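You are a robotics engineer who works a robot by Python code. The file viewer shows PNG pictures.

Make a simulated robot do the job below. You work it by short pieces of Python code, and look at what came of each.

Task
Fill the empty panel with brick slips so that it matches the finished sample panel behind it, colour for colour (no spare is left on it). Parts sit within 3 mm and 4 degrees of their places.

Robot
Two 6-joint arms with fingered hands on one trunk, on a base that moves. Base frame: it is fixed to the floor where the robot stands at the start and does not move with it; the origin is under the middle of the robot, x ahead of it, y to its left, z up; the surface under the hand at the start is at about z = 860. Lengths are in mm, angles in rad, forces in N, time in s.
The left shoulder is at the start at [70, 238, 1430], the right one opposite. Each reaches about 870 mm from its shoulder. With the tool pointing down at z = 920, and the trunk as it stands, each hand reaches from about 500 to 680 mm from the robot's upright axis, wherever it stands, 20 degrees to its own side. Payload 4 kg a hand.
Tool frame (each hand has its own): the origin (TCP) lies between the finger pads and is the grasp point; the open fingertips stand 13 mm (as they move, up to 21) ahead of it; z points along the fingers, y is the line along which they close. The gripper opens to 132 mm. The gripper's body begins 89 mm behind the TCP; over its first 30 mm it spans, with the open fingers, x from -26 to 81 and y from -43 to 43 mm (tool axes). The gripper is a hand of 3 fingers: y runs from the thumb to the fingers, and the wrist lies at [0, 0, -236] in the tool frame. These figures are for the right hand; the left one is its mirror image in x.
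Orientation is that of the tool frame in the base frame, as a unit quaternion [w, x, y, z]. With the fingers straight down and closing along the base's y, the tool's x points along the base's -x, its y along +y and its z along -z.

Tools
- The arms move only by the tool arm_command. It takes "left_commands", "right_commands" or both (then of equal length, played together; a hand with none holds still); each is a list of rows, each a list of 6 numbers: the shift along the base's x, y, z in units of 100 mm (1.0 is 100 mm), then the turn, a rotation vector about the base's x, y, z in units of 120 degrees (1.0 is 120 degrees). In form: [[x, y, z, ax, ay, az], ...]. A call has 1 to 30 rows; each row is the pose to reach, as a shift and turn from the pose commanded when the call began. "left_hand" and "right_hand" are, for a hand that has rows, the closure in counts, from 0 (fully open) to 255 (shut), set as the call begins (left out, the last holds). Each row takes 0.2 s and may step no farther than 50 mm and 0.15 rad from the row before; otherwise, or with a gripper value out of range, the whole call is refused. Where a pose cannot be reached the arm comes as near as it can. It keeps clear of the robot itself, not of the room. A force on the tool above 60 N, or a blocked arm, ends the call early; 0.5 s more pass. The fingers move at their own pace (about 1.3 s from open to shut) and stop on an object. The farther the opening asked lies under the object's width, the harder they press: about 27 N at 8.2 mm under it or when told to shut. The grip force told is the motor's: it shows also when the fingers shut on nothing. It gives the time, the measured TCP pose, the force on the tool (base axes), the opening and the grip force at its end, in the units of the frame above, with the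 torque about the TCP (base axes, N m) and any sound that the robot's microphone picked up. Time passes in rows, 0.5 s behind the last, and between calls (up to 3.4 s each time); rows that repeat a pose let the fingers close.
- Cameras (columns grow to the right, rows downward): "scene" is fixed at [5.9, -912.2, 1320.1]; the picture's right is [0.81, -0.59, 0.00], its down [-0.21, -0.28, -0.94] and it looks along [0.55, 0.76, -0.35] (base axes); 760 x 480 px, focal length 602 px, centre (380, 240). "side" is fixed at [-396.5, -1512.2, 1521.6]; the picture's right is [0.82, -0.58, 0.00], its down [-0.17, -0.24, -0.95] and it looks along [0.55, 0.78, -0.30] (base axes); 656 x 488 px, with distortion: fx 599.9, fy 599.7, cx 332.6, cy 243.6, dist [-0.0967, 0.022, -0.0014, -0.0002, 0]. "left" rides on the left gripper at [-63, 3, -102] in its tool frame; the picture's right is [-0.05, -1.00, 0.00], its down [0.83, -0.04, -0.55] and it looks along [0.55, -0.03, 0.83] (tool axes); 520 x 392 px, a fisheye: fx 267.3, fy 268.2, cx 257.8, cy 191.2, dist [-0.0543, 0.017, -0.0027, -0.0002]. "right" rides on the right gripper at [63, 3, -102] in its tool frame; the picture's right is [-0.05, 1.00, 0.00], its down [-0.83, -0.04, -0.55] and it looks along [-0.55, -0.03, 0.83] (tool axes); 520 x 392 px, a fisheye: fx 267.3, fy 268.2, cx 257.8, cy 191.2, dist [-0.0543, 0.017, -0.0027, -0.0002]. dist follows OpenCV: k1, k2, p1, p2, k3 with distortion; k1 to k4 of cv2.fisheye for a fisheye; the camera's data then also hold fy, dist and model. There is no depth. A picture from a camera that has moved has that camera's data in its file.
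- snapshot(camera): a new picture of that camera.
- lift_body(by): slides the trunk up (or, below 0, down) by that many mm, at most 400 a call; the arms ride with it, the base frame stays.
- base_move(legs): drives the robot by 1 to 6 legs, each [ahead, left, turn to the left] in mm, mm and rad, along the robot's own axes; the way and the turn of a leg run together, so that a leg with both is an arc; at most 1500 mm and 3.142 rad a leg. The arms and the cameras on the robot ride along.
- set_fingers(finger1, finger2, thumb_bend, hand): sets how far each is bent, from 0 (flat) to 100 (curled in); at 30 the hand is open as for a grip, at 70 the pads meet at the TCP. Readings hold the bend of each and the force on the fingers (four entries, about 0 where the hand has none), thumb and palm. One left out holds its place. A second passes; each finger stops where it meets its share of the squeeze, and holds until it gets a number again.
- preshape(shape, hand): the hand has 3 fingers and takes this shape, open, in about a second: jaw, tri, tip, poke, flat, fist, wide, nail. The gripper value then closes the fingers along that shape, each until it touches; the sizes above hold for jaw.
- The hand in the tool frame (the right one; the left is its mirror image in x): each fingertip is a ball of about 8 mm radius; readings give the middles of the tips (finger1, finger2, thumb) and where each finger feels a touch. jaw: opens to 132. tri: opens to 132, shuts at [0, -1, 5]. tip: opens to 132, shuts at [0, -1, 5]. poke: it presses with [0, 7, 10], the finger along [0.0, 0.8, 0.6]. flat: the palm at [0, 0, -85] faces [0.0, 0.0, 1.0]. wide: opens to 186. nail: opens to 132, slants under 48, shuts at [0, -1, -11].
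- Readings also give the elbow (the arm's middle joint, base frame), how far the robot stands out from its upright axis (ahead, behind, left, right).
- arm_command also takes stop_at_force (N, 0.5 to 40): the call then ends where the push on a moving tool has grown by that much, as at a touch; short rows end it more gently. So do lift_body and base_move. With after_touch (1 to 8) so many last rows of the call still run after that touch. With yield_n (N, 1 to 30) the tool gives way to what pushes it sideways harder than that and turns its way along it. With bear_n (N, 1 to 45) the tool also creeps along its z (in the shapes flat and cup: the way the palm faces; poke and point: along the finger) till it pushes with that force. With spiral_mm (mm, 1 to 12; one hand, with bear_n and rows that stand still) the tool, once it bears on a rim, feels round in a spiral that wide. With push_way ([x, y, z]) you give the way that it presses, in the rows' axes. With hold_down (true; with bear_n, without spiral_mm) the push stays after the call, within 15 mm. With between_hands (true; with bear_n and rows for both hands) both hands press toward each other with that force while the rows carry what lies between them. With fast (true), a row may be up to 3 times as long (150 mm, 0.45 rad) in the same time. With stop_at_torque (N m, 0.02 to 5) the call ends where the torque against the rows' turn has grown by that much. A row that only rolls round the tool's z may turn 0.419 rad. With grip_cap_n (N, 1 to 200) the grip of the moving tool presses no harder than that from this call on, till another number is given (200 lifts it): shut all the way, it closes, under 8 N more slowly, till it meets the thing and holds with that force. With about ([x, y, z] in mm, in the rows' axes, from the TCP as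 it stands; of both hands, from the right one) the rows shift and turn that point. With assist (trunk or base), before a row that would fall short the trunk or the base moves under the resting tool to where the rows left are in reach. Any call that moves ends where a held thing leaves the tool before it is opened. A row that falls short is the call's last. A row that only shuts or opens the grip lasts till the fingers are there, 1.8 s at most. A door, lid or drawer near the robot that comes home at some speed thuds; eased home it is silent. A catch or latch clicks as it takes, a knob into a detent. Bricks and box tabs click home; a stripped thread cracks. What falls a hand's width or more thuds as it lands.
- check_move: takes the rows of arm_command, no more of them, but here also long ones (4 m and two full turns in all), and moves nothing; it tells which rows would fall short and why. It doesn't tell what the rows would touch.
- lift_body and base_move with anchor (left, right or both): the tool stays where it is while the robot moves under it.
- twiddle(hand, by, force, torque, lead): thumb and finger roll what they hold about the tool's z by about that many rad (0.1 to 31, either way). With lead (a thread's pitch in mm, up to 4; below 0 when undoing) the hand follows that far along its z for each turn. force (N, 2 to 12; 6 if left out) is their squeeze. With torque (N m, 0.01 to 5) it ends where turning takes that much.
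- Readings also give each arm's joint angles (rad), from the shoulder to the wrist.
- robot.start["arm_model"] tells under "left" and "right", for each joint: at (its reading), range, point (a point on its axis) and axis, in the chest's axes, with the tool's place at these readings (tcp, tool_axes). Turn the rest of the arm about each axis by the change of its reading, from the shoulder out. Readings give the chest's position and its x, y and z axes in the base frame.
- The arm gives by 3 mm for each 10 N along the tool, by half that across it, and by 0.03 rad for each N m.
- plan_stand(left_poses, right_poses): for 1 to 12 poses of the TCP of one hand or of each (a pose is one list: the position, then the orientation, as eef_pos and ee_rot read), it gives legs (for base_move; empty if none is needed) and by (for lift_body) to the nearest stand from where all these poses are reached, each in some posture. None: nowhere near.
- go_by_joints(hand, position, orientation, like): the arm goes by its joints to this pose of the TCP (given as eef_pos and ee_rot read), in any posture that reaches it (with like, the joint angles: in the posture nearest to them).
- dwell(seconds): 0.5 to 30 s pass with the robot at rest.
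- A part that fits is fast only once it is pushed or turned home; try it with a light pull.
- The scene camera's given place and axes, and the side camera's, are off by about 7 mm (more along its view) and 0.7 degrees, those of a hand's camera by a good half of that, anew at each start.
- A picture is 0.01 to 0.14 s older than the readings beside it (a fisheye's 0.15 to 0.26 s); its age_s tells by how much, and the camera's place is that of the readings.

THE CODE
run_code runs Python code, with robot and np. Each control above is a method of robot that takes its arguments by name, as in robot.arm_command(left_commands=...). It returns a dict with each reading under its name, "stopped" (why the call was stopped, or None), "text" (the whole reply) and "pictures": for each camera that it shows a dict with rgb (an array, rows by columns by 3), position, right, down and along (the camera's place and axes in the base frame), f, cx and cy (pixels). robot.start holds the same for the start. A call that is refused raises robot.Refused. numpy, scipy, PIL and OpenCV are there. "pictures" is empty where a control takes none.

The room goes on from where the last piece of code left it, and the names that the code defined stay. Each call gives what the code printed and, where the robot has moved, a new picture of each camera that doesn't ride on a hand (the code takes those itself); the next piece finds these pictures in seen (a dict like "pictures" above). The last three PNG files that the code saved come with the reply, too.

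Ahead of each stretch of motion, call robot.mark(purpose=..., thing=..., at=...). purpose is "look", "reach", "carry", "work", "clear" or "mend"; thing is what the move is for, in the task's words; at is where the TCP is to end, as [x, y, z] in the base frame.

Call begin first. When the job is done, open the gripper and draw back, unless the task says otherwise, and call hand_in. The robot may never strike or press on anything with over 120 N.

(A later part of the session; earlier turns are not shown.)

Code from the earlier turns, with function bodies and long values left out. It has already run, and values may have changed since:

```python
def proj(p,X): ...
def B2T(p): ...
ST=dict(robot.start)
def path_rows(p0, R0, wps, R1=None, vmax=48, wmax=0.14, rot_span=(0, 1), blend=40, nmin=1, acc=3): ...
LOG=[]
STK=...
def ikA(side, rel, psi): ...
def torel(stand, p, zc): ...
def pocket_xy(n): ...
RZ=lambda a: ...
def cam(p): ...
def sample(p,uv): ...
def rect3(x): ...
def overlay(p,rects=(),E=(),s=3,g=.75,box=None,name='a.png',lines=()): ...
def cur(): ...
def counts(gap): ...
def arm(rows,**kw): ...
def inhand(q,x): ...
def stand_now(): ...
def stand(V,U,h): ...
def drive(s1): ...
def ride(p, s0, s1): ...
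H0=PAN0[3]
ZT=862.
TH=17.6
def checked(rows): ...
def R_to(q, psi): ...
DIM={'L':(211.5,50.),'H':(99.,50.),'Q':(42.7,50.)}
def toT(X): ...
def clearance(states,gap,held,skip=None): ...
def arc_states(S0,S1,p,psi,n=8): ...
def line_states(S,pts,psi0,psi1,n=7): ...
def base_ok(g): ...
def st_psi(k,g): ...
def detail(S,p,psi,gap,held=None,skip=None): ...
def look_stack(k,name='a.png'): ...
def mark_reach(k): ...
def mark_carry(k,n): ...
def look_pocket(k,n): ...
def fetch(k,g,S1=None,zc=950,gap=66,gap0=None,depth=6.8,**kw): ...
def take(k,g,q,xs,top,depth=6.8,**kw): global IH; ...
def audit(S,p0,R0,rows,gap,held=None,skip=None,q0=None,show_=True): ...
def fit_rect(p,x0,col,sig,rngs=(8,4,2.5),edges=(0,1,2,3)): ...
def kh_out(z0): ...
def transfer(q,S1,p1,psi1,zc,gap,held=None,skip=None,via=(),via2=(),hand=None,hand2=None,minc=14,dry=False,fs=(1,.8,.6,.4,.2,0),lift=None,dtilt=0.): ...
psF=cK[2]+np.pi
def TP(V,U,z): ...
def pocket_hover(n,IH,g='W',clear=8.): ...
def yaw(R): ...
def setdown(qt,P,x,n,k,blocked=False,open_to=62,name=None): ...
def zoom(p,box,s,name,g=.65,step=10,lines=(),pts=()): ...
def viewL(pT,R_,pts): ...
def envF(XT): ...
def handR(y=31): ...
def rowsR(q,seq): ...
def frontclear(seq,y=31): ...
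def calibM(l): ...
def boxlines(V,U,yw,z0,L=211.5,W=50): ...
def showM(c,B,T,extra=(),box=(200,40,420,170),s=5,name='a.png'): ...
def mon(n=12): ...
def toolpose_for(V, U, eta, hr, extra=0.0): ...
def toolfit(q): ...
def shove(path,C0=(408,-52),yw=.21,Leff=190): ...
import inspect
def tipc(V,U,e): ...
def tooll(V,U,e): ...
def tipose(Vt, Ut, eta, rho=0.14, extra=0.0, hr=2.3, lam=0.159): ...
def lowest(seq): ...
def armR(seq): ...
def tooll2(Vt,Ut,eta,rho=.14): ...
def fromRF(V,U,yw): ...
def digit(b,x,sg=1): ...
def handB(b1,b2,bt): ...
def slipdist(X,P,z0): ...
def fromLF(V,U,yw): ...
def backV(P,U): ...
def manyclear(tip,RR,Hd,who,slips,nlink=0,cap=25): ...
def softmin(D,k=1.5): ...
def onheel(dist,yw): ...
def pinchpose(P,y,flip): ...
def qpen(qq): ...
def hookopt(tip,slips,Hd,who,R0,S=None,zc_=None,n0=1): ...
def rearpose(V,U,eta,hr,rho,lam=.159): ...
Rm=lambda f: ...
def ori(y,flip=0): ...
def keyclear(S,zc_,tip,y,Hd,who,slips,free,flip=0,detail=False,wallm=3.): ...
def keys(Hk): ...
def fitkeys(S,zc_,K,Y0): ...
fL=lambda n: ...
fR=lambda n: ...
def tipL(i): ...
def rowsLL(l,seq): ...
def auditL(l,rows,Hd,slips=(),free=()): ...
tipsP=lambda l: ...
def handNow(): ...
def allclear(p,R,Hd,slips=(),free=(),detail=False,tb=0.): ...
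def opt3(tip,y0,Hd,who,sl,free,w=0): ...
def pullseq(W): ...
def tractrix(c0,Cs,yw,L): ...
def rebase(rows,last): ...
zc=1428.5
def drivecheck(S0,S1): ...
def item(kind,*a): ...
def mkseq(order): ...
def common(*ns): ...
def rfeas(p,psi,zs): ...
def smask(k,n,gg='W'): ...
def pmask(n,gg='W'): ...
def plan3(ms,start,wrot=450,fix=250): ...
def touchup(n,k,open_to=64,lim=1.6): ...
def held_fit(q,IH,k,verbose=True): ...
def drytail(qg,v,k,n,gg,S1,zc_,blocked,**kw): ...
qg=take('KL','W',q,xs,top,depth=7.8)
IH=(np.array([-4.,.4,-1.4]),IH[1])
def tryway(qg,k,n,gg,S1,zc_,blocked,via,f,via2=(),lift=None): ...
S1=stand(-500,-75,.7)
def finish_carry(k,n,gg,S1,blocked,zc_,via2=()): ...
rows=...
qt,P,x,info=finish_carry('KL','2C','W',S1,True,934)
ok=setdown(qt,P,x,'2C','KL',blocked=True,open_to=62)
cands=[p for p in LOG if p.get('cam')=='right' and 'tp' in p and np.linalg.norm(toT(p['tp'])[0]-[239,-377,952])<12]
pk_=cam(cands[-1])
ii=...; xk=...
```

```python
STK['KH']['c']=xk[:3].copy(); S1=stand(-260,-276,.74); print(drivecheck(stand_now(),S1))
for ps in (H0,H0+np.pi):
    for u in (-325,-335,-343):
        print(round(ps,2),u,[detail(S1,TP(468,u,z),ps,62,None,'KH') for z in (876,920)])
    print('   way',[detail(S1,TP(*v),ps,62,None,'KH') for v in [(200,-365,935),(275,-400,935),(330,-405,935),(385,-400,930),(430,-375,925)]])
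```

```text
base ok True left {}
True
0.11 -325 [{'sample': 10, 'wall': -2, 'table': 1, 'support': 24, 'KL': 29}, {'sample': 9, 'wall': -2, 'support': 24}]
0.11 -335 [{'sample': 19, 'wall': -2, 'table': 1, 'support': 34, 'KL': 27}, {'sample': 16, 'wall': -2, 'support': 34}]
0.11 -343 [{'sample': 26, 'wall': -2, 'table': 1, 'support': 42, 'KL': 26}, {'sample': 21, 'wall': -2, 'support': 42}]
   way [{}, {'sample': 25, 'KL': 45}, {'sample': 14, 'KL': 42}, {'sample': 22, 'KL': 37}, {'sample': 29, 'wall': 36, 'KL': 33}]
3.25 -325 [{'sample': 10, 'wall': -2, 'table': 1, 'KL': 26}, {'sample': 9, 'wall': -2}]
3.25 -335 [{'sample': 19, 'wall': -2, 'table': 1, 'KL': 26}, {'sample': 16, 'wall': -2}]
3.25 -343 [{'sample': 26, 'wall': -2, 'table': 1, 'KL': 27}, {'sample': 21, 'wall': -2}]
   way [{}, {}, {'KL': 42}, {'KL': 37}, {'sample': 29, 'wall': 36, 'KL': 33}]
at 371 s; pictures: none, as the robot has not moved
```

```python
q=cur(); via2=[(205,-375,935),(290,-418,935),(392,-415,930)]; hov=TP(463,-337,917)
print(clearance(line_states(S1,[TP(*v) for v in via2]+[TP(440,-368,925)],H0,H0),62,None,'KH'))
for f in (1,.8,.6):
    try: transfer(q,S1,TP(*via2[0]),H0,935,62,skip='KH',dry=True,fs=(f,),minc=18); break
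    except AssertionError: pass
mark_reach('KH')
S0=stand_now(); b=ride(TP(*via2[0]),S1,S0); a=np.r_[q['tp'][:2],935]; pm=a+f*(b-a); sm=yaw(q['tR'])+f*(H0-(S1[2]-S0[2])-yaw(q['tR']))
arm(checked(path_rows(q['tp'],q['tR'],[a,pm],np.array([0,0,sm-yaw(q['tR'])]),blend=20,rot_span=(.2,1),nmin=3)),right_hand=counts(62))
drive(S1); assert ST['stopped'] is None
q=cur(); w=[TP(*v) for v in (via2[1:] if f==1 else via2)]+[hov]
rows=path_rows(q['tp'],q['tR'],w,R_to(q,H0),blend=45,vmax=42); audit(stand_now(),q['tp'],q['tR'],rows,62,None,'KH')
arm(checked(rows))
q,xs,top=look_stack('KH'); print(B2T(xs[:2]))
```

```text
(-999, 'reach [ 718. -283.  935.] [-0.58  1.16 -0.    1.96  0.98 -1.18  1.12]')
clearance (32.0, 'panel') share before the drive 1
right t 373.0 pos [ 399.1 -106.6  934.9] yaw 0.074 tilt [-3.03  5.55] F [-0.3, 0.8, 0.2] T [0.01, 0.01, 0.03] gap 61.3 grip 0.1 q [-0.621, 1.04, 0.0, 2.131, 0.82, -1.286, 1.241] stop None
drive [  46.73 -304.84    0.04] aim [ 185.61 -212.63    0.85] got [181.2, -207.3, 0.857] t 374.9 stop None
  joint margin [-0.64  1.18  0.    2.01  0.96 -1.15  1.19] 1.7053025658242404e-15
  joint margin [-0.61  1.23  0.    1.91  1.05 -1.1   1.1 ] 3.0081537261139602e-12
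  joint margin [-0.5   1.17  0.    1.78  1.09 -1.16  0.96] 7.389644451905042e-15
audit {'sample': 16, 'wall': 2, 'support': 37, 'KL': 31} q [ 0.4   0.64  0.    0.99  0.59 -1.49  0.41]
right t 378.0 pos [ 908.6 -192.8  916.5] yaw 0.110 tilt [-3.14  5.49] F [-0.4, -1.0, 0.8] T [-0.02, 0.03, 0.02] gap 61.3 grip 0.0 q [0.377, 0.634, 0.0, 1.04, 0.588, -1.506, 0.438] stop None
KH [ 918.16 -181.91    0.1   879.83] moved [ 1.95  0.33 -0.01] dz 0.2 [(0, 16, -0.26, 0.26), (1, 23, 0.4, 0.46), (2, 16, -0.14, 0.14), (3, 33, 0.14, 0.21)]
[ 471.57 -324.83]
at 378 s; pictures: scene, side, a.png
```

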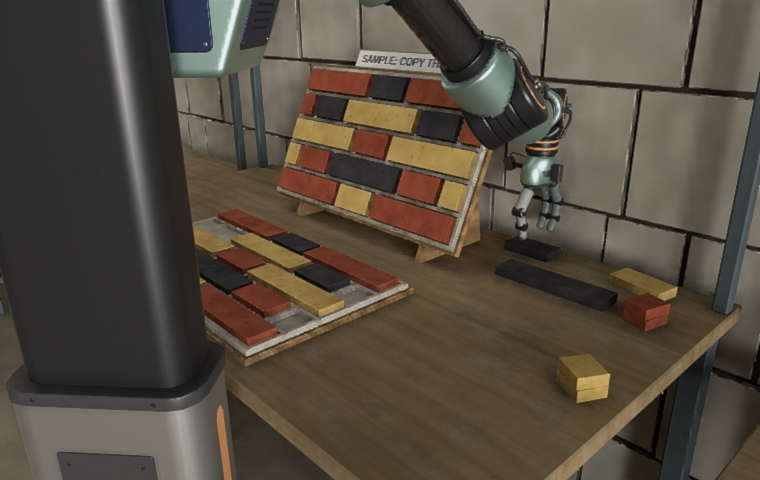

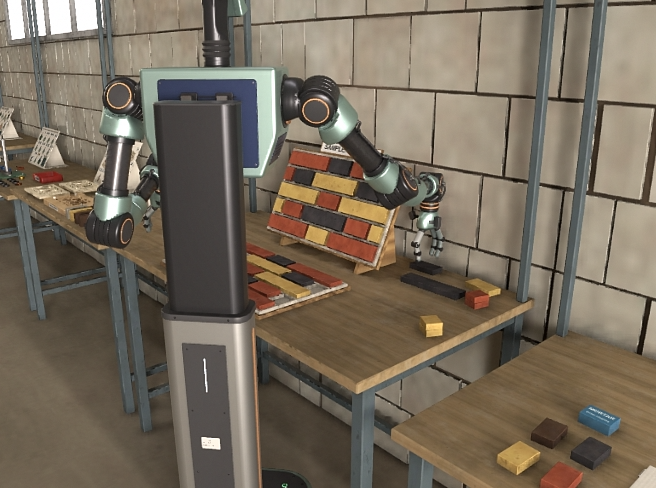

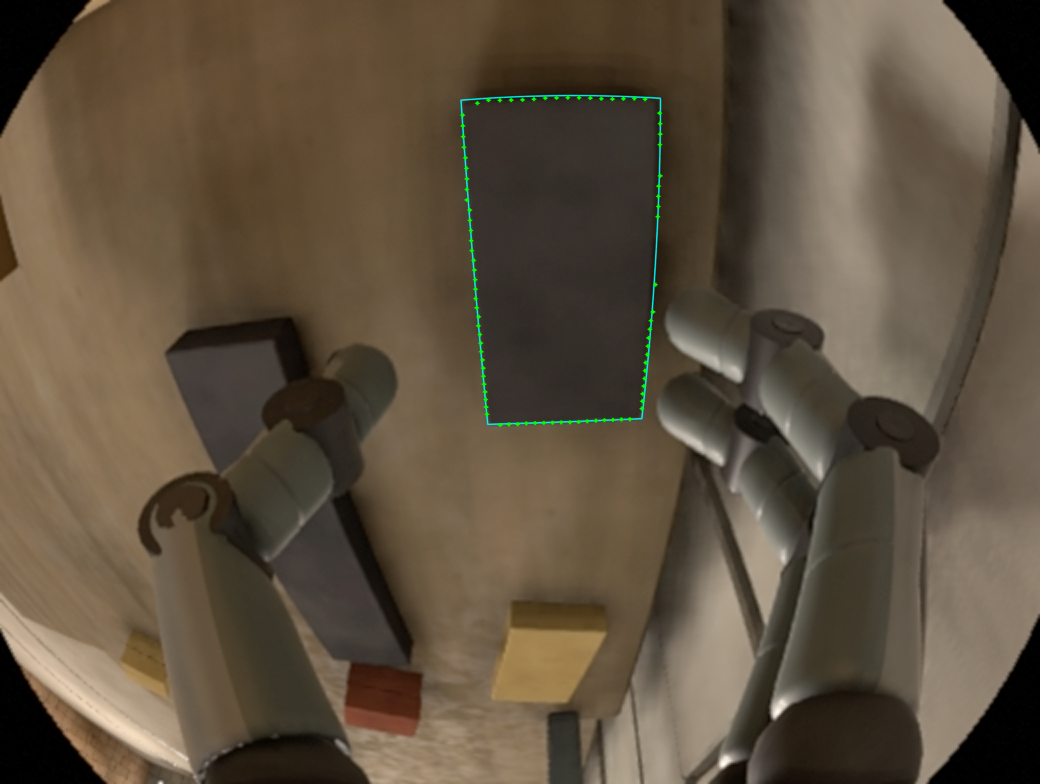

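```python
xs2=xs.copy(); xs2[:2]+=RZ(H0)[:2,:2]@[-1.8,0]
qg=take('KH','W',q,xs2,top,depth=7.8,ax=-10.); print(toT(qg['tp']),ST['right_force'])
```

```text
grasp shift [  8.59   0.51 -39.83] -0.007
right t 379.3 pos [ 916.7 -193.5  877.7] yaw 0.102 tilt [-3.11  5.51] F [-0.3, 0.6, 0.5] T [-0.04, 0.04, 0.0] gap 61.3 grip 0.1 q [0.461, 0.579, 0.0, 0.813, 0.531, -1.377, 0.358] stop None
right t 380.3 pos [ 916.5 -193.9  876.2] yaw 0.100 tilt [-1.62  4.16] F [0.2, -0.6, -0.3] T [0.03, 0.01, 0.01] gap 45.7 grip 27.1 q [0.461, 0.579, 0.0, 0.812, 0.529, -1.375, 0.358] stop None
in hand [11.47  1.12 -2.95] yaw -0.0107 [(0, 9, -0.1, 0.1), (1, 7, 1.76, 1.76), (2, 16, -0.04, 0.1), (3, 16, 0.02, 0.04)] tips [[11.5, 30.8, 5.2], [-12.2, 30.7, 5.1], [0.3, -30.5, 3.9]] [12.7, 12.2, 0.0, 0.1, 24.9, 0.0]
[[ 468.34 -336.28  876.8 ]] [0.2, -0.6, -0.3]
at 380 s; pictures: scene, side, a.png
```

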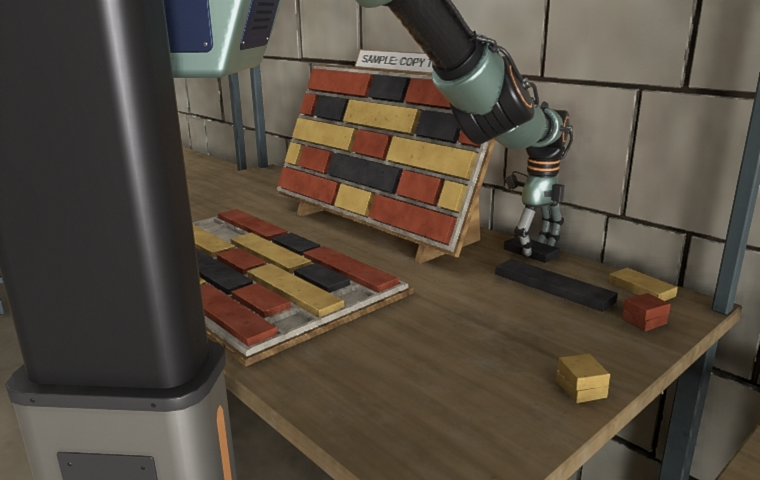

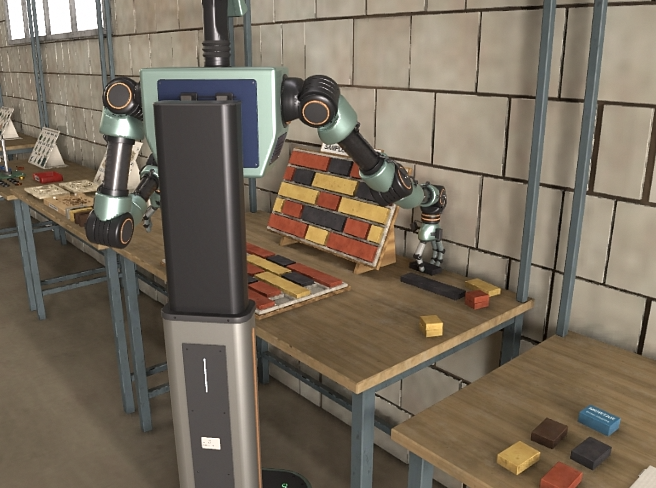

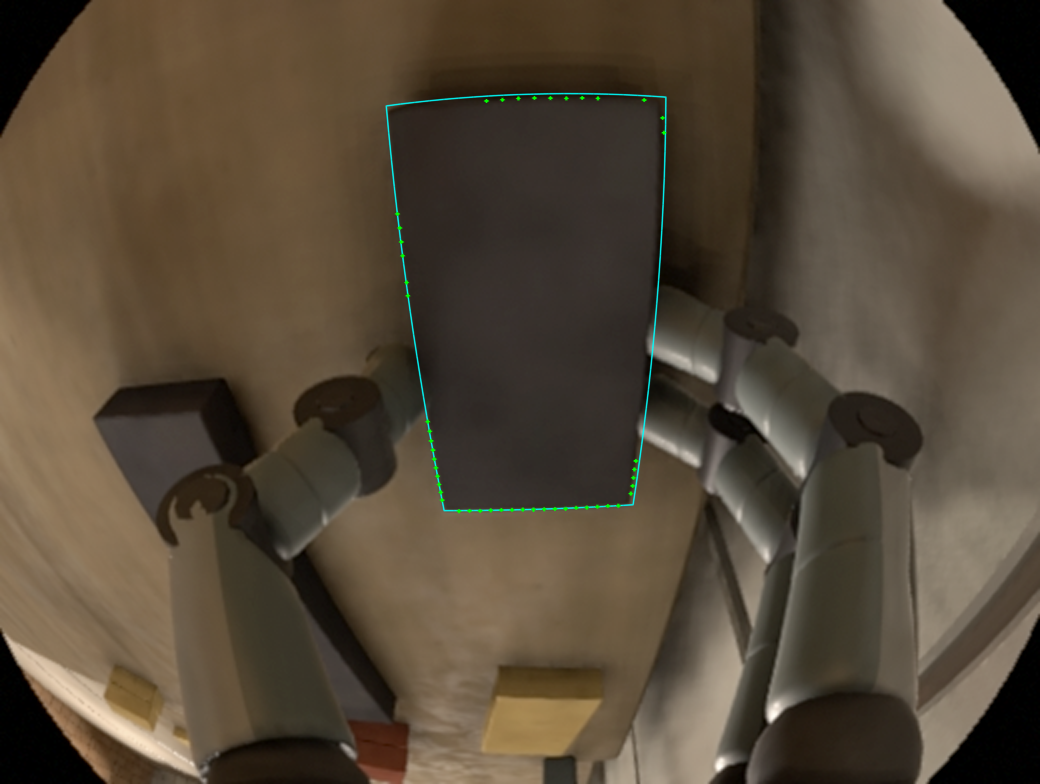

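```python
q=cur(); print(toT(q['tp']),yaw(q['tR'])-H0,ST['right_grasp_force'],ST['right_finger_gap'],IH)
IH[0][1]=0.6; IH[0][2]=-2.3
STK['KH']['n']=0
held=DIM['H']; print(held)
S0=stand_now(); 
way=[(468.3,-337,897),(392,-415,935),(290,-418,936),(205,-375,936)]
rows=path_rows(q['tp'],q['tR'],[TP(*v) for v in way],np.zeros(3),blend=[14,50,50])
print(len(rows)); audit(S0,q['tp'],q['tR'],rows,45,held)
print(robot.check_move(right_commands=rows.tolist())['text'])
for S1 in [stand(-400,-260,1.05),stand(-440,-140,.9),stand(-420,-200,1.0),stand(-440,-200,.9),stand(-400,-160,1.05)]:
    drivecheck(S0,S1)
    tgt,psi=pocket_hover('4L',IH,'W',clear=15.)
    for e in [(290,-418,936),(205,-375,936),(150,-340,936),(100,-300,936)]:
        p=TP(*e); ps=yaw(q['tR'])
        c1=clearance(arc_states(S0,S1,p,ps,n=10),45,held)
        pe=ride(p,S0,S1)
        c2=clearance(line_states(S1,[pe,np.r_[tgt[:2],934]],ps+S1[2]-S0[2],psi),45,held)
        print(np.round(np.r_[B2T(S1[:2]),S1[2]-H0],2),e,c1,'end',toT(pe).round(0),c2)
print(toT(tgt))
```

```text
[[ 468.34 -336.28  876.8 ]] -0.007653127194666057 27.1 45.7 (array([11.47,  1.12, -2.95]), array([[-0.01,  1.  ,  0.  ],
       [ 1.  ,  0.01, -0.  ],
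       [-0.  ,  0.  , -1.  ]]))
(99.0, 50.0)
9
  joint margin [-0.57  1.22  0.    1.86  1.08 -1.12  1.05] 1.444561803509714e-11
  joint margin [-0.64  1.21  0.    2.    0.98 -1.13  1.19] 5.900403721170733e-11
audit {'sample': 22, 'wall': 2, 'table': 11, 'support': 37, 'KL': 26} q [-0.63  1.06  0.    2.11  0.83 -1.26  1.24]
every row is in reach
right fingertips at the last pose, as now bent (base frame): [[689.0, -245.0, 932.0], [691.0, -268.0, 932.0], [629.0, -263.0, 934.0]]
base ok True left {}
[-400.   -260.      1.05] (290, -418, 936) (-999, 'reach [ 748. -294.  936.] [-0.62  1.28 -0.    1.86  1.11 -1.06  1.07]') end [[ 173. -237.  936.]] (-999, 'reach [ 612. -127.  936.] [-0.62  1.28 -0.    1.86  1.11 -1.06  1.07]')
[-400.   -260.      1.05] (205, -375, 936) (27.0, 'panel') end [[  79. -221.  936.]] (25.0, 'panel')
[-400.   -260.      1.05] (150, -340, 936) (27.0, 'panel') end [[  16. -204.  936.]] (25.0, 'panel')
[-400.   -260.      1.05] (100, -300, 936) (27.0, 'panel') end [[ -44. -180.  936.]] (25.0, 'panel')
base ok True left {}
[-440.  -140.     0.9] (290, -418, 936) (-999, 'reach [ 748. -294.  936.] [-0.62  1.28 -0.    1.86  1.11 -1.06  1.07]') end [[ 130. -202.  936.]] (-999, 'reach [565. -97. 936.] [-0.62  1.28 -0.    1.86  1.11 -1.06  1.07]')
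[-440.  -140.     0.9] (205, -375, 936) (27.0, 'panel') end [[  39. -173.  936.]] (25.0, 'panel')
[-440.  -140.     0.9] (150, -340, 936) (27.0, 'panel') end [[ -20. -147.  936.]] (25.0, 'panel')
[-440.  -140.     0.9] (100, -300, 936) (27.0, 'panel') end [[ -76. -115.  936.]] (25.0, 'panel')
base ok True left {}
[-420. -200.    1.] (290, -418, 936) (-999, 'reach [ 748. -294.  936.] [-0.62  1.28 -0.    1.86  1.11 -1.06  1.07]') end [[ 153. -205.  936.]] (-999, 'reach [589. -98. 936.] [-0.62  1.28 -0.    1.86  1.11 -1.06  1.07]')
[-420. -200.    1.] (205, -375, 936) (27.0, 'panel') end [[  60. -185.  936.]] (25.0, 'panel')
[-420. -200.    1.] (150, -340, 936) (27.0, 'panel') end [[  -2. -165.  936.]] (25.0, 'panel')
[-420. -200.    1.] (100, -300, 936) (27.0, 'panel') end [[ -60. -138.  936.]] (25.0, 'panel')
base ok True left {}
[-440.  -200.     0.9] (290, -418, 936) (-999, 'reach [ 748. -294.  936.] [-0.62  1.28 -0.    1.86  1.11 -1.06  1.07]') end [[ 130. -262.  936.]] (-999, 'reach [ 572. -157.  936.] [-0.62  1.28 -0.    1.86  1.11 -1.06  1.07]')
[-440.  -200.     0.9] (205, -375, 936) (27.0, 'panel') end [[  39. -233.  936.]] (25.0, 'panel')
[-440.  -200.     0.9] (150, -340, 936) (27.0, 'panel') end [[ -20. -207.  936.]] (25.0, 'panel')
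[-440.  -200.     0.9] (100, -300, 936) (27.0, 'panel') end [[ -76. -175.  936.]] (25.0, 'panel')
base ok True left {}
[-400.   -160.      1.05] (290, -418, 936) (-999, 'reach [ 748. -294.  936.] [-0.62  1.28 -0.    1.86  1.11 -1.06  1.07]') end [[ 173. -137.  936.]] (-999, 'reach [601. -27. 936.] [-0.62  1.28 -0.    1.86  1.11 -1.06  1.07]')
[-400.   -160.      1.05] (205, -375, 936) (27.0, 'panel') end [[  79. -121.  936.]] (25.0, 'panel')
[-400.   -160.      1.05] (150, -340, 936) (27.0, 'panel') end [[  16. -104.  936.]] (25.0, 'panel')
[-400.   -160.      1.05] (100, -300, 936) (27.0, 'panel') end [[-44. -80. 936.]] (25.0, 'panel')
[[ 61.89 156.95 910.1 ]]
at 380 s; pictures: scene, side
```

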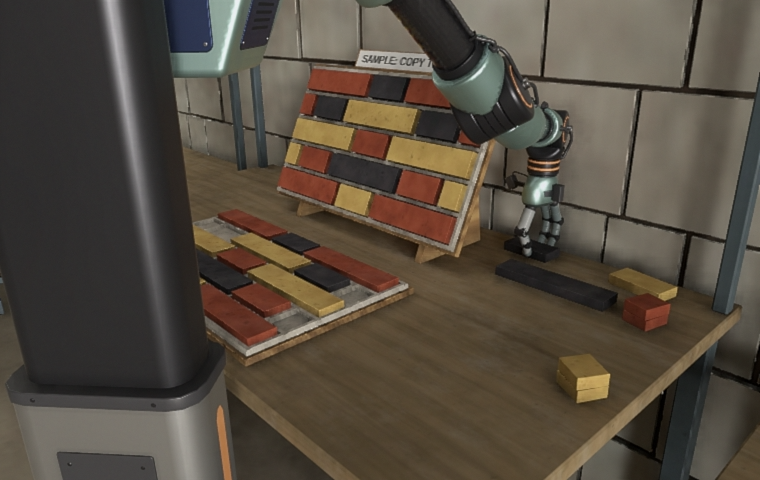

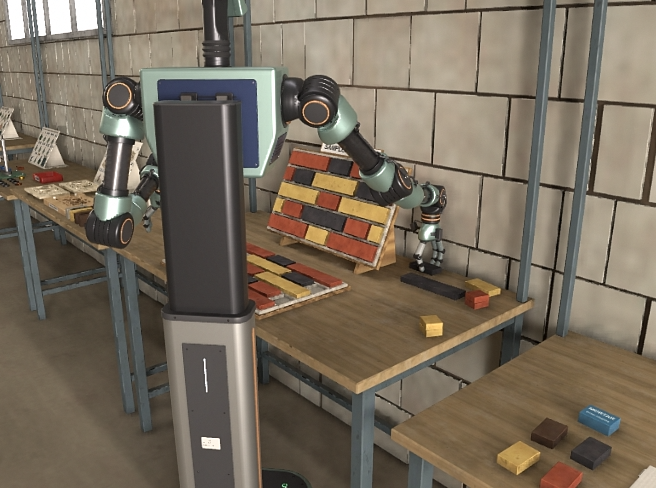

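```python
mark_carry('KH','4L')
q=cur()
way=[(467.3,-338,899),(392,-415,935),(290,-418,936),(205,-375,936)]
rows=path_rows(q['tp'],q['tR'],[TP(*v) for v in way],np.zeros(3),blend=[12,50,50],acc=4)
print(np.round(rows[:,:3]*100)); audit(stand_now(),q['tp'],q['tR'],rows,45,held)
r=arm(checked(rows))
print(ST['stopped'],ST['right_grasp_force'],ST['right_finger_gap'])
```

```text
[[  -0.   -1.   11.]
 [ -10.  -13.   27.]
 [ -30.  -39.   38.]
 [ -60.  -71.   51.]
 [-101.  -90.   58.]
 [-147.  -96.   59.]
 [-192.  -90.   59.]
 [-225.  -79.   59.]
 [-247.  -71.   59.]
 [-258.  -67.   59.]]
  joint margin [-0.49  1.17  0.    1.78  1.09 -1.17  0.96] 8.814708962745498e-12
  joint margin [-0.62  1.24  0.    1.93  1.04 -1.1   1.13] 9.43600753089413e-14
  joint margin [-0.64  1.18  0.    2.03  0.95 -1.16  1.21] 8.117240213323384e-13
audit {'sample': 21, 'wall': 1, 'table': 7, 'support': 37, 'KL': 27} q [-0.63  1.06  0.    2.11  0.83 -1.26  1.24]
right t 382.9 pos [ 657.9 -260.5  938.7] yaw 0.100 tilt [-1.62  4.16] F [-0.2, -0.1, -1.9] T [-0.06, 0.02, 0.01] gap 45.0 grip 27.2 q [-0.63, 1.065, 0.0, 2.133, 0.833, -1.272, 1.26] stop None
None 27.2 45.0
at 383 s; pictures: scene, side
```

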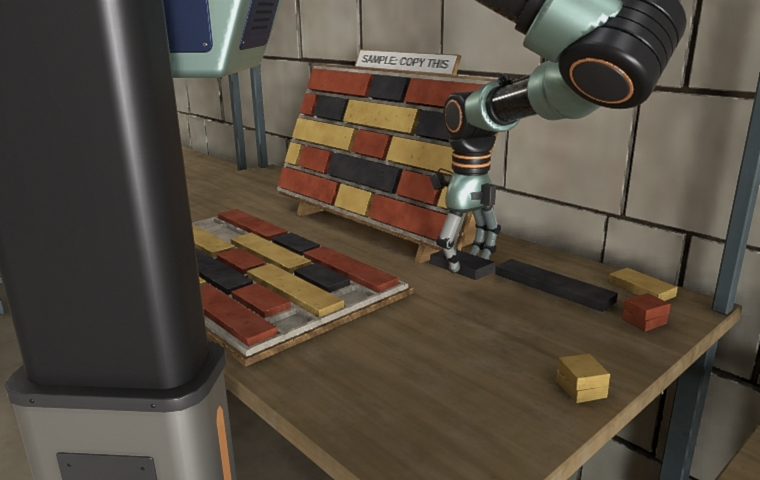

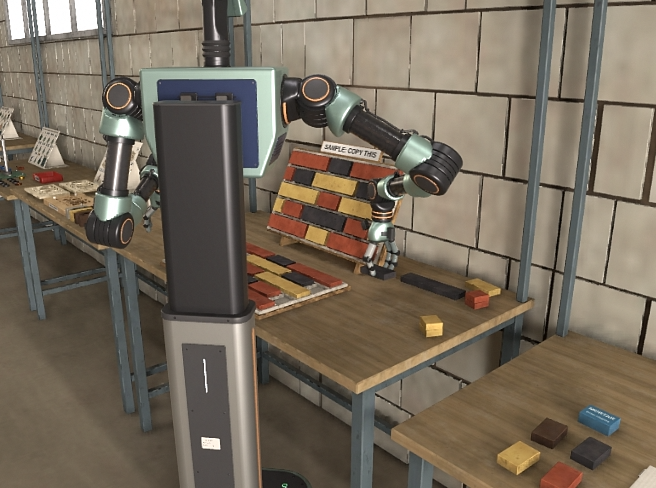

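```python
S1=stand(-400,-260,1.05); assert drivecheck(stand_now(),S1)
qt,P,x,info=finish_carry('KH','4L','W',S1,True,934)
print(info['sd'][:3],IH)
```

```text
base ok True left {}
drive [-77.03 113.4    0.3 ] aim [  44.7  -211.9     1.16] got [42.1, -210.7, 1.153] t 384.9 stop None
right t 388.0 pos [459.  251.9 910.1] yaw 0.113 tilt [2.66 2.98] F [0.1, -0.2, -1.0] T [0.0, 0.01, 0.01] gap 44.7 grip 26.4 q [0.59, -0.089, 0.0, 0.972, -0.073, -1.557, 1.089] stop None
panel dV,dU [ 1.47 -0.93] dz 2.00 dyaw 0.0004 tilt [ 1.99 -0.19] sd [0.42 0.53 0.33] ribs 0 0 slip pts 123 med [0.22]
held in hand [ 7.92  0.77 -0.21] was [11.47  0.6  -2.3 ] yaw in hand -0.0127 pitch,roll [-8.45 -3.18] [(1, 17, 0.05, 0.34), (2, 16, -0.0, 0.17), (3, 25, -0.07, 0.4)]
aim [0.24 2.52] 0.0088 underside 11.2
[0.42 0.53 0.33] (array([11.47,  0.6 , -2.3 ]), array([[-0.01,  1.  ,  0.  ],
       [ 1.  ,  0.01, -0.  ],
       [-0.  ,  0.  , -1.  ]]))
at 388 s; pictures: scene, side, b.png
```

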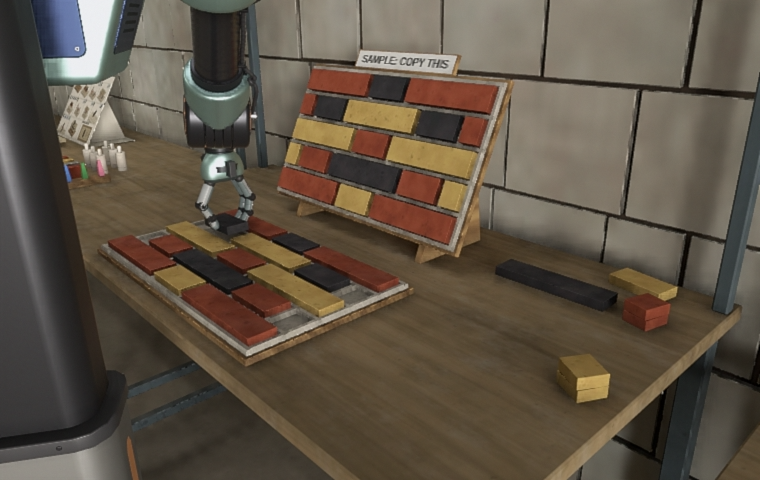

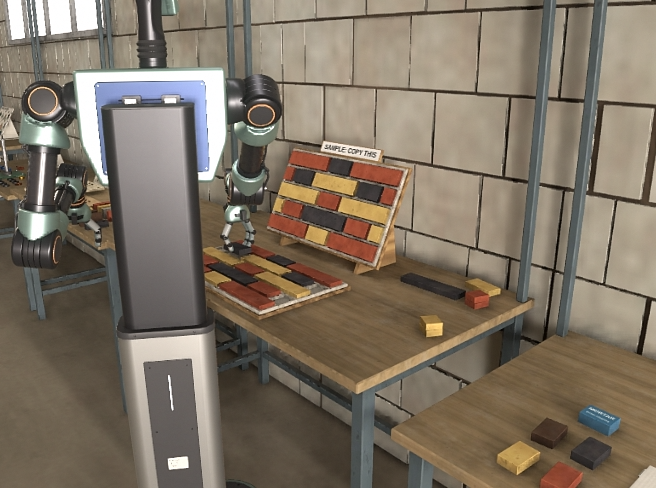

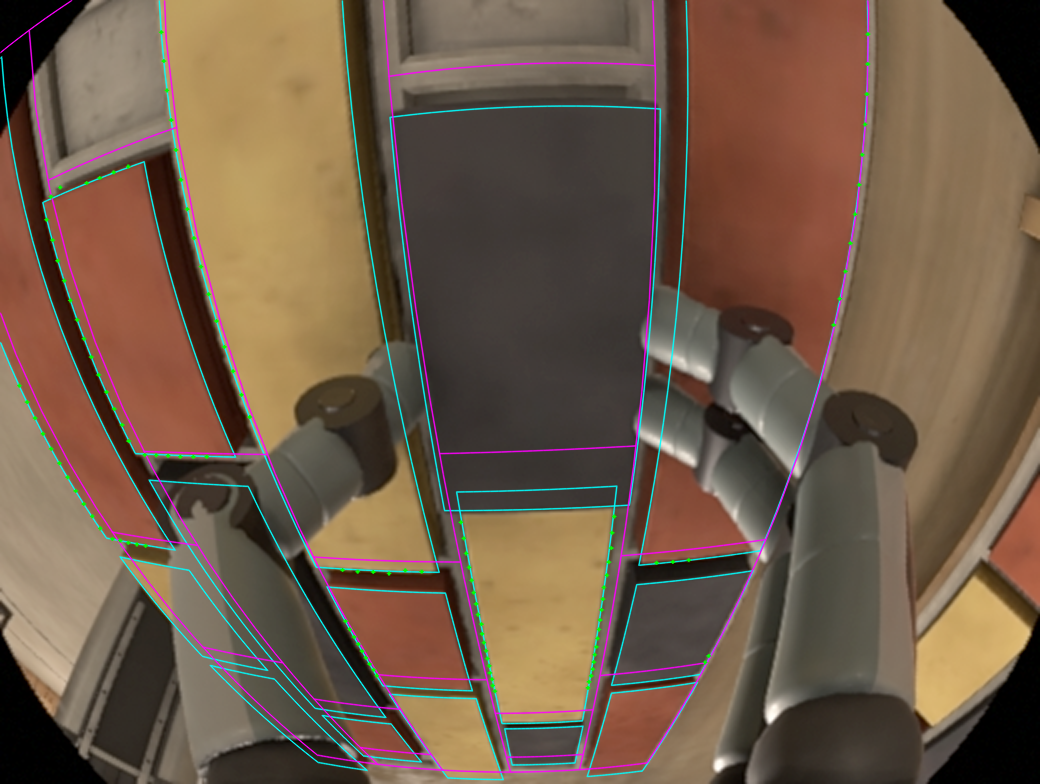

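```python
x,E=held_fit(qt,IH,'KH'); overlay(qt,[rect3(x)],E,s=3)
print(ST['right_fingertips'])
```

```text
held in hand [ 7.92  0.77 -0.21] was [11.47  0.6  -2.3 ] yaw in hand -0.0127 pitch,roll [-8.45 -3.18] [(1, 17, 0.05, 0.34), (2, 16, -0.0, 0.17), (3, 25, -0.07, 0.4)]
[[11.5, 30.3, 4.8], [-12.1, 29.4, 5.4], [0.3, -30.5, 3.9]]
at 388 s; pictures: a.png
```

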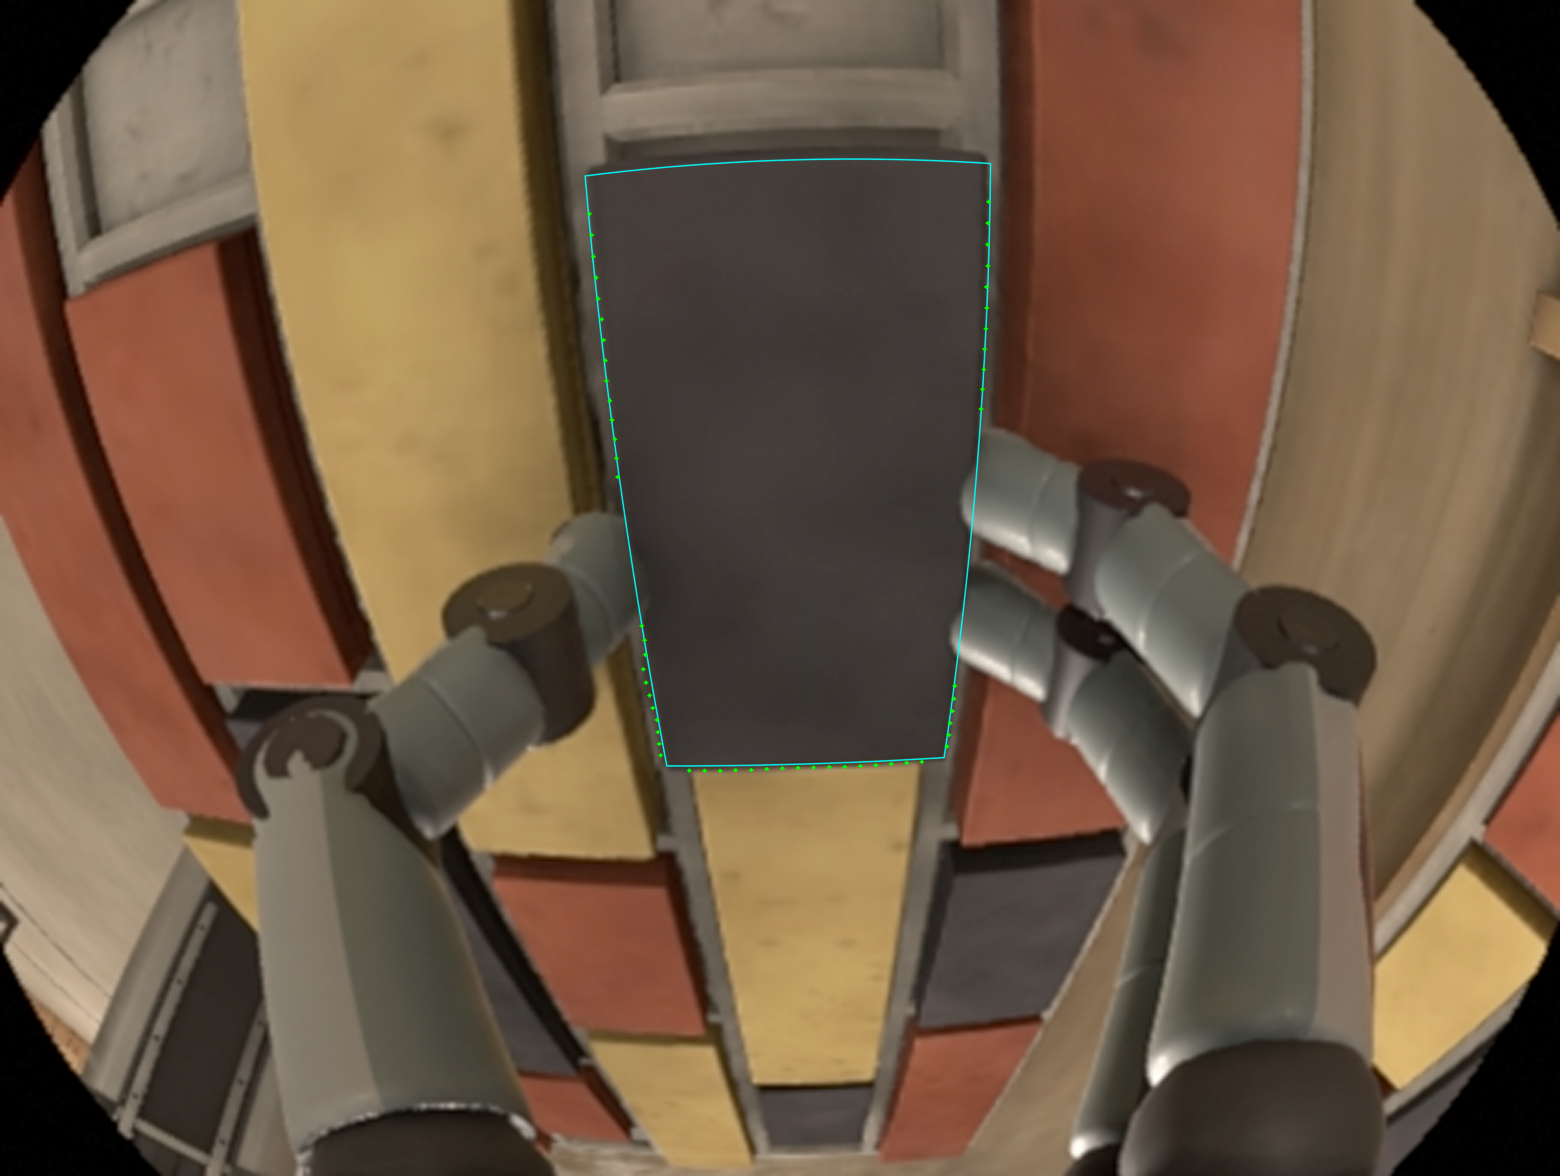

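```python
def prof_end(q,z,xs,ys=(-12,-6,0,6,12)):
    out=[]
    for xx in xs:
        Pp=np.array([q['tp']+q['tR']@np.array([xx,yy+.7,z]) for yy in ys]); out.append(sample(q,proj(q,Pp)).mean(0))
    return np.array(out)
xs_=np.arange(50,66,.5)
for z in (-1.,16.6):
    pr=prof_end(qt,z,xs_); print(z); print([(a,round(float(b.mean()),1)) for a,b in zip(xs_,pr)])
print((qt['tR'].T@(qt['position']-qt['tp'])))
```

```text
-1.0
[(np.float64(50.0), 39.2), (np.float64(50.5), 39.0), (np.float64(51.0), 38.8), (np.float64(51.5), 38.8), (np.float64(52.0), 39.1), (np.float64(52.5), 38.8), (np.float64(53.0), 38.9), (np.float64(53.5), 38.9), (np.float64(54.0), 38.8), (np.float64(54.5), 38.8), (np.float64(55.0), 38.8), (np.float64(55.5), 38.8), (np.float64(56.0), 38.9), (np.float64(56.5), 39.1), (np.float64(57.0), 39.2), (np.float64(57.5), 39.4), (np.float64(58.0), 39.8), (np.float64(58.5), 39.4), (np.float64(59.0), 36.1), (np.float64(59.5), 32.7), (np.float64(60.0), 36.0), (np.float64(60.5), 45.6), (np.float64(61.0), 45.7), (np.float64(61.5), 44.5), (np.float64(62.0), 43.7), (np.float64(62.5), 55.6), (np.float64(63.0), 76.1), (np.float64(63.5), 78.9), (np.float64(64.0), 80.7), (np.float64(64.5), 84.3), (np.float64(65.0), 84.8), (np.float64(65.5), 85.2)]
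16.6
[(np.float64(50.0), 38.9), (np.float64(50.5), 38.8), (np.float64(51.0), 38.5), (np.float64(51.5), 38.7), (np.float64(52.0), 38.7), (np.float64(52.5), 38.6), (np.float64(53.0), 38.6), (np.float64(53.5), 38.6), (np.float64(54.0), 38.7), (np.float64(54.5), 38.5), (np.float64(55.0), 38.7), (np.float64(55.5), 38.9), (np.float64(56.0), 39.2), (np.float64(56.5), 39.3), (np.float64(57.0), 39.6), (np.float64(57.5), 38.8), (np.float64(58.0), 35.9), (np.float64(58.5), 33.0), (np.float64(59.0), 32.5), (np.float64(59.5), 41.8), (np.float64(60.0), 46.0), (np.float64(60.5), 45.5), (np.float64(61.0), 44.8), (np.float64(61.5), 43.6), (np.float64(62.0), 49.9), (np.float64(62.5), 67.8), (np.float64(63.0), 76.2), (np.float64(63.5), 76.8), (np.float64(64.0), 79.8), (np.float64(64.5), 83.4), (np.float64(65.0), 83.8), (np.float64(65.5), 84.0)]
[ 64.41   0.53 -99.08]
at 388 s; pictures: none, as the robot has not moved
```

```python
IH[0][:]=[12.0,0.7,-2.6]
x,E=held_fit(qt,IH,'KH'); print(inhand(qt,x)[0])
ok=setdown(qt,P,x,'4L','KH',blocked=True,open_to=62); print(ok)
```

```text
held in hand [ 7.96  0.77 -0.23] was [12.   0.7 -2.6] yaw in hand -0.0127 pitch,roll [-8.64 -3.18] [(1, 17, 0.07, 0.32), (2, 16, -0.01, 0.17), (3, 25, -0.06, 0.41)]
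[ 9.17  0.77 -0.23]
set: shift [0.26 2.33] 0.0088 dz -4.9 underside then 6.3 over the ribs
right t 388.8 pos [459.8 254.3 904.4] yaw 0.113 tilt [2.66 2.98] F [0.4, -0.1, -2.2] T [-0.02, -0.04, 0.0] gap 44.7 grip 25.9 q [0.606, -0.089, 0.0, 0.93, -0.073, -1.531, 1.093] stop None
panel dV,dU [-0.66 -0.12] dz -0.14 dyaw 0.0003 tilt [1.09 0.04] sd [0.42 0.6  0.35] ribs 0 0 slip pts 117 med [0.14]
held in hand [ 7.78  0.77 -0.14] was [12.   0.7 -2.6] yaw in hand -0.0123 pitch,roll [-8.39 -3.47] [(1, 17, 0.02, 0.52), (2, 16, -0.01, 0.17), (3, 26, 0.03, 0.21)]
left over [-1.45 -0.73] 0.0082 underside 7.9
right t 390.0 pos [459.4 254.2 904.9] yaw 0.113 tilt [4.   4.48] F [-0.1, -0.8, 0.5] T [-0.02, 0.01, 0.0] gap 61.0 grip 0.0 q [0.606, -0.089, 0.0, 0.932, -0.073, -1.532, 1.093] stop None
panel dV,dU [-0.32  0.07] dz 1.36 dyaw 0.0003 tilt [0.46 0.54] sd [0.41 0.57 0.29] ribs 0 0 slip pts 155 med [0.24]
laid 4L [-0.87  0.12 -0.  ] -0.0016
  own fit dz 1.1 [-0.86  1.27] [(0, 13, -1.0, 1.0), (1, 29, 0.05, 0.3), (2, 16, -0.2, 0.3), (3, 33, 0.11, 0.2)]
True
at 390 s; pictures: scene, side, a.png
```

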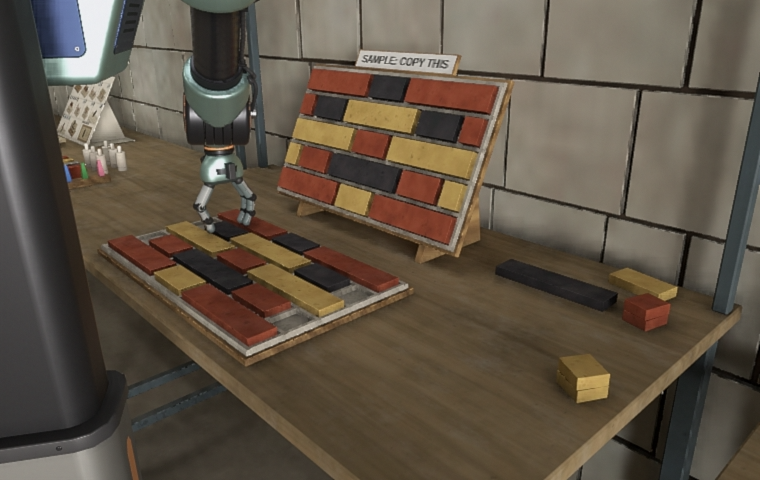

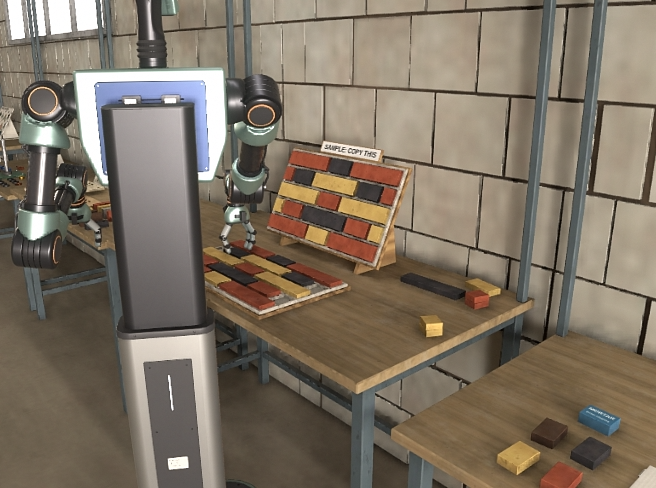

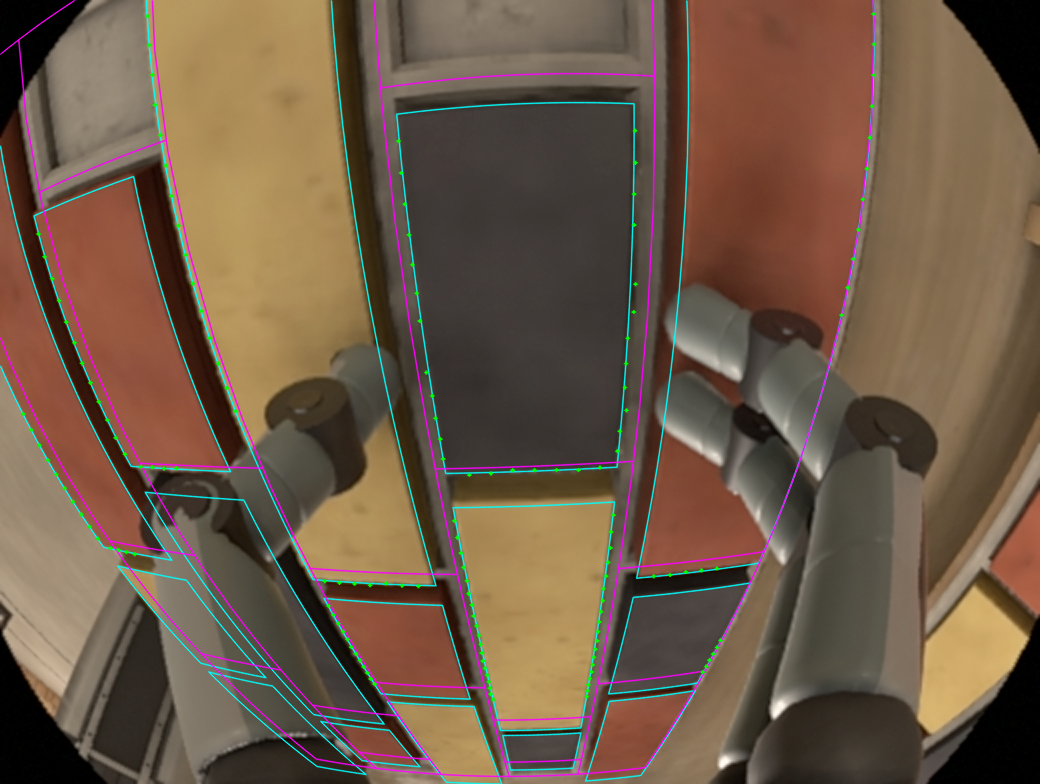

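```python
import itertools
res=[]
for order in set(itertools.permutations(['4LL','4RR','2RR','2LL'])):
    cnt={'RQ':2,'YQ':2}; ms=[]
    for n in order:
        k='RQ' if n[0]=='4' else 'YQ'; ms+= [smask(k,cnt[k]),pmask(n)]; cnt[k]-=1
    try:
        o,t=plan3(ms,stand_now()); res.append((t,order,o))
    except Exception as e: print(order,e)
res.sort()
for r_ in res[:5]: print(r_)
print(st_psi('RQ','W')-H0,st_psi('YQ','W')-H0)
for n in ['4LL','4RR','2RR','2LL']: print(n,B2T(pocket_xy(n)))
```

```text
(3380, ('4LL', '4RR', '2RR', '2LL'), [(-340.0, -300.0, 0.55), (-400.0, -160.0, 1.05), (-260.0, -180.0, 0.35), (-400.0, -80.0, 0.2), (-400.0, -80.0, 0.2), (-400.0, -80.0, 0.2), (-400.0, -100.0, 0.2), (-540.0, -40.0, 0.95)])
(3394, ('4LL', '2RR', '4RR', '2LL'), [(-340.0, -300.0, 0.55), (-460.0, -100.0, 0.9), (-400.0, -80.0, 0.2), (-400.0, -80.0, 0.2), (-280.0, -220.0, 0.35), (-480.0, -180.0, 0.35), (-480.0, -180.0, 0.35), (-520.0, -140.0, 1.05)])
(3455, ('4RR', '4LL', '2RR', '2LL'), [(-340.0, -300.0, 0.55), (-360.0, -260.0, 0.6), (-320.0, -280.0, 0.55), (-460.0, -100.0, 0.9), (-400.0, -80.0, 0.2), (-400.0, -80.0, 0.2), (-400.0, -100.0, 0.2), (-540.0, -40.0, 0.95)])
(3525, ('4RR', '2RR', '2LL', '4LL'), [(-320.0, -260.0, 0.5), (-400.0, -80.0, 0.2), (-400.0, -80.0, 0.2), (-400.0, -80.0, 0.2), (-400.0, -100.0, 0.2), (-540.0, -120.0, 1.0), (-320.0, -280.0, 0.55), (-400.0, -160.0, 1.05)])
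(3563, ('4RR', '2RR', '4LL', '2LL'), [(-320.0, -260.0, 0.5), (-400.0, -80.0, 0.2), (-400.0, -80.0, 0.2), (-400.0, -80.0, 0.2), (-260.0, -180.0, 0.35), (-460.0, -100.0, 0.9), (-480.0, -180.0, 0.35), (-520.0, -140.0, 1.05)])
-0.3186330046077387 1.0305171271080285
4LL [ 62.49 252.63]
4RR [  62.49 -252.63]
2RR [ -62.49 -252.63]
2LL [-62.49 252.63]
at 390 s; pictures: none, as the robot has not moved
```

```python
S1=stand(-340,-300,.55); drivecheck(stand_now(),S1)
q=cur(); k='RQ'; zh=ZT+TH*2+38; print(zh)
for via2 in ([],[(200,-420)],[(230,-480)]):
  for f in (1,.8,.6,.4,.2,0):
    try: transfer(q,S1,np.r_[STK[k]['c'][:2],938],st_psi(k,'W'),938,66,skip=k,via2=via2,dry=True,fs=(f,)); print(via2,f,'ok')
    except AssertionError: pass
```

```text
base ok True left {}
935.2
clearance (-50.5, 'sample') share before the drive 1
clearance (-48.0, 'sample') share before the drive 0.8
clearance (-37.4, 'sample') share before the drive 0.6
clearance (-35.5, 'sample') share before the drive 0.4
clearance (-31.0, 'sample') share before the drive 0.2
clearance (-31.0, 'sample') share before the drive 0
clearance (27.8, 'sample') share before the drive 1
[(200, -420)] 1 ok
clearance (15.8, 'sample') share before the drive 0.8
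[(200, -420)] 0.8 ok
clearance (0.2, 'sample') share before the drive 0.6
clearance (-19.1, 'sample') share before the drive 0.4
clearance (-24.1, 'sample') share before the drive 0.2
clearance (-25.9, 'sample') share before the drive 0
clearance (-3.9, 'sample') share before the drive 1
clearance (-4.6, 'sample') share before the drive 0.8
clearance (-10.3, 'sample') share before the drive 0.6
clearance (-21.0, 'sample') share before the drive 0.4
clearance (-25.6, 'sample') share before the drive 0.2
clearance (-25.7, 'sample') share before the drive 0
at 390 s; pictures: none, as the robot has not moved
```

```python
transfer(q,S1,np.r_[STK[k]['c'][:2],938],st_psi(k,'W'),938,66,skip=k,via2=[(180,-420)],dry=True,fs=(1,))
q,xs,top=fetch('RQ','W',S1,zc=938,hand=66,via2=[(180,-420)],fs=(1,))
```

```text
clearance (35.0, 'panel') share before the drive 1
clearance (35.0, 'panel') share before the drive 1
right t 392.4 pos [540.8 -17.4 938.8] yaw 0.288 tilt [-2.8  -0.41] F [1.5, -0.2, 1.0] T [-0.01, 0.01, 0.02] gap 65.4 grip 0.1 q [-0.136, 0.581, 0.0, 1.892, 0.583, -1.703, 1.04] stop None
drive [ 14.13 -74.28  -0.49] aim [ 108.69 -245.16    0.66] got [107.1, -246.4, 0.654] t 394.7 stop None
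right t 397.2 pos [ 830.2 -481.2  938.7] yaw -0.210 tilt [-2.81  0.3 ] F [-0.1, 0.2, -0.4] T [-0.01, -0.01, 0.0] gap 65.4 grip 0.1 q [0.248, 0.862, 0.0, 1.023, 0.836, -1.45, 0.454] stop None
RQ [ 831.25 -480.87   -0.2   897.21] moved [1.63 1.48 0.01] dz 0.0 [(0, 16, -1.56, 1.56), (1, 14, 0.06, 0.1), (2, 16, -0.11, 0.14), (3, 14, 0.08, 0.08)]
at 397 s; pictures: scene, side, a.png
```

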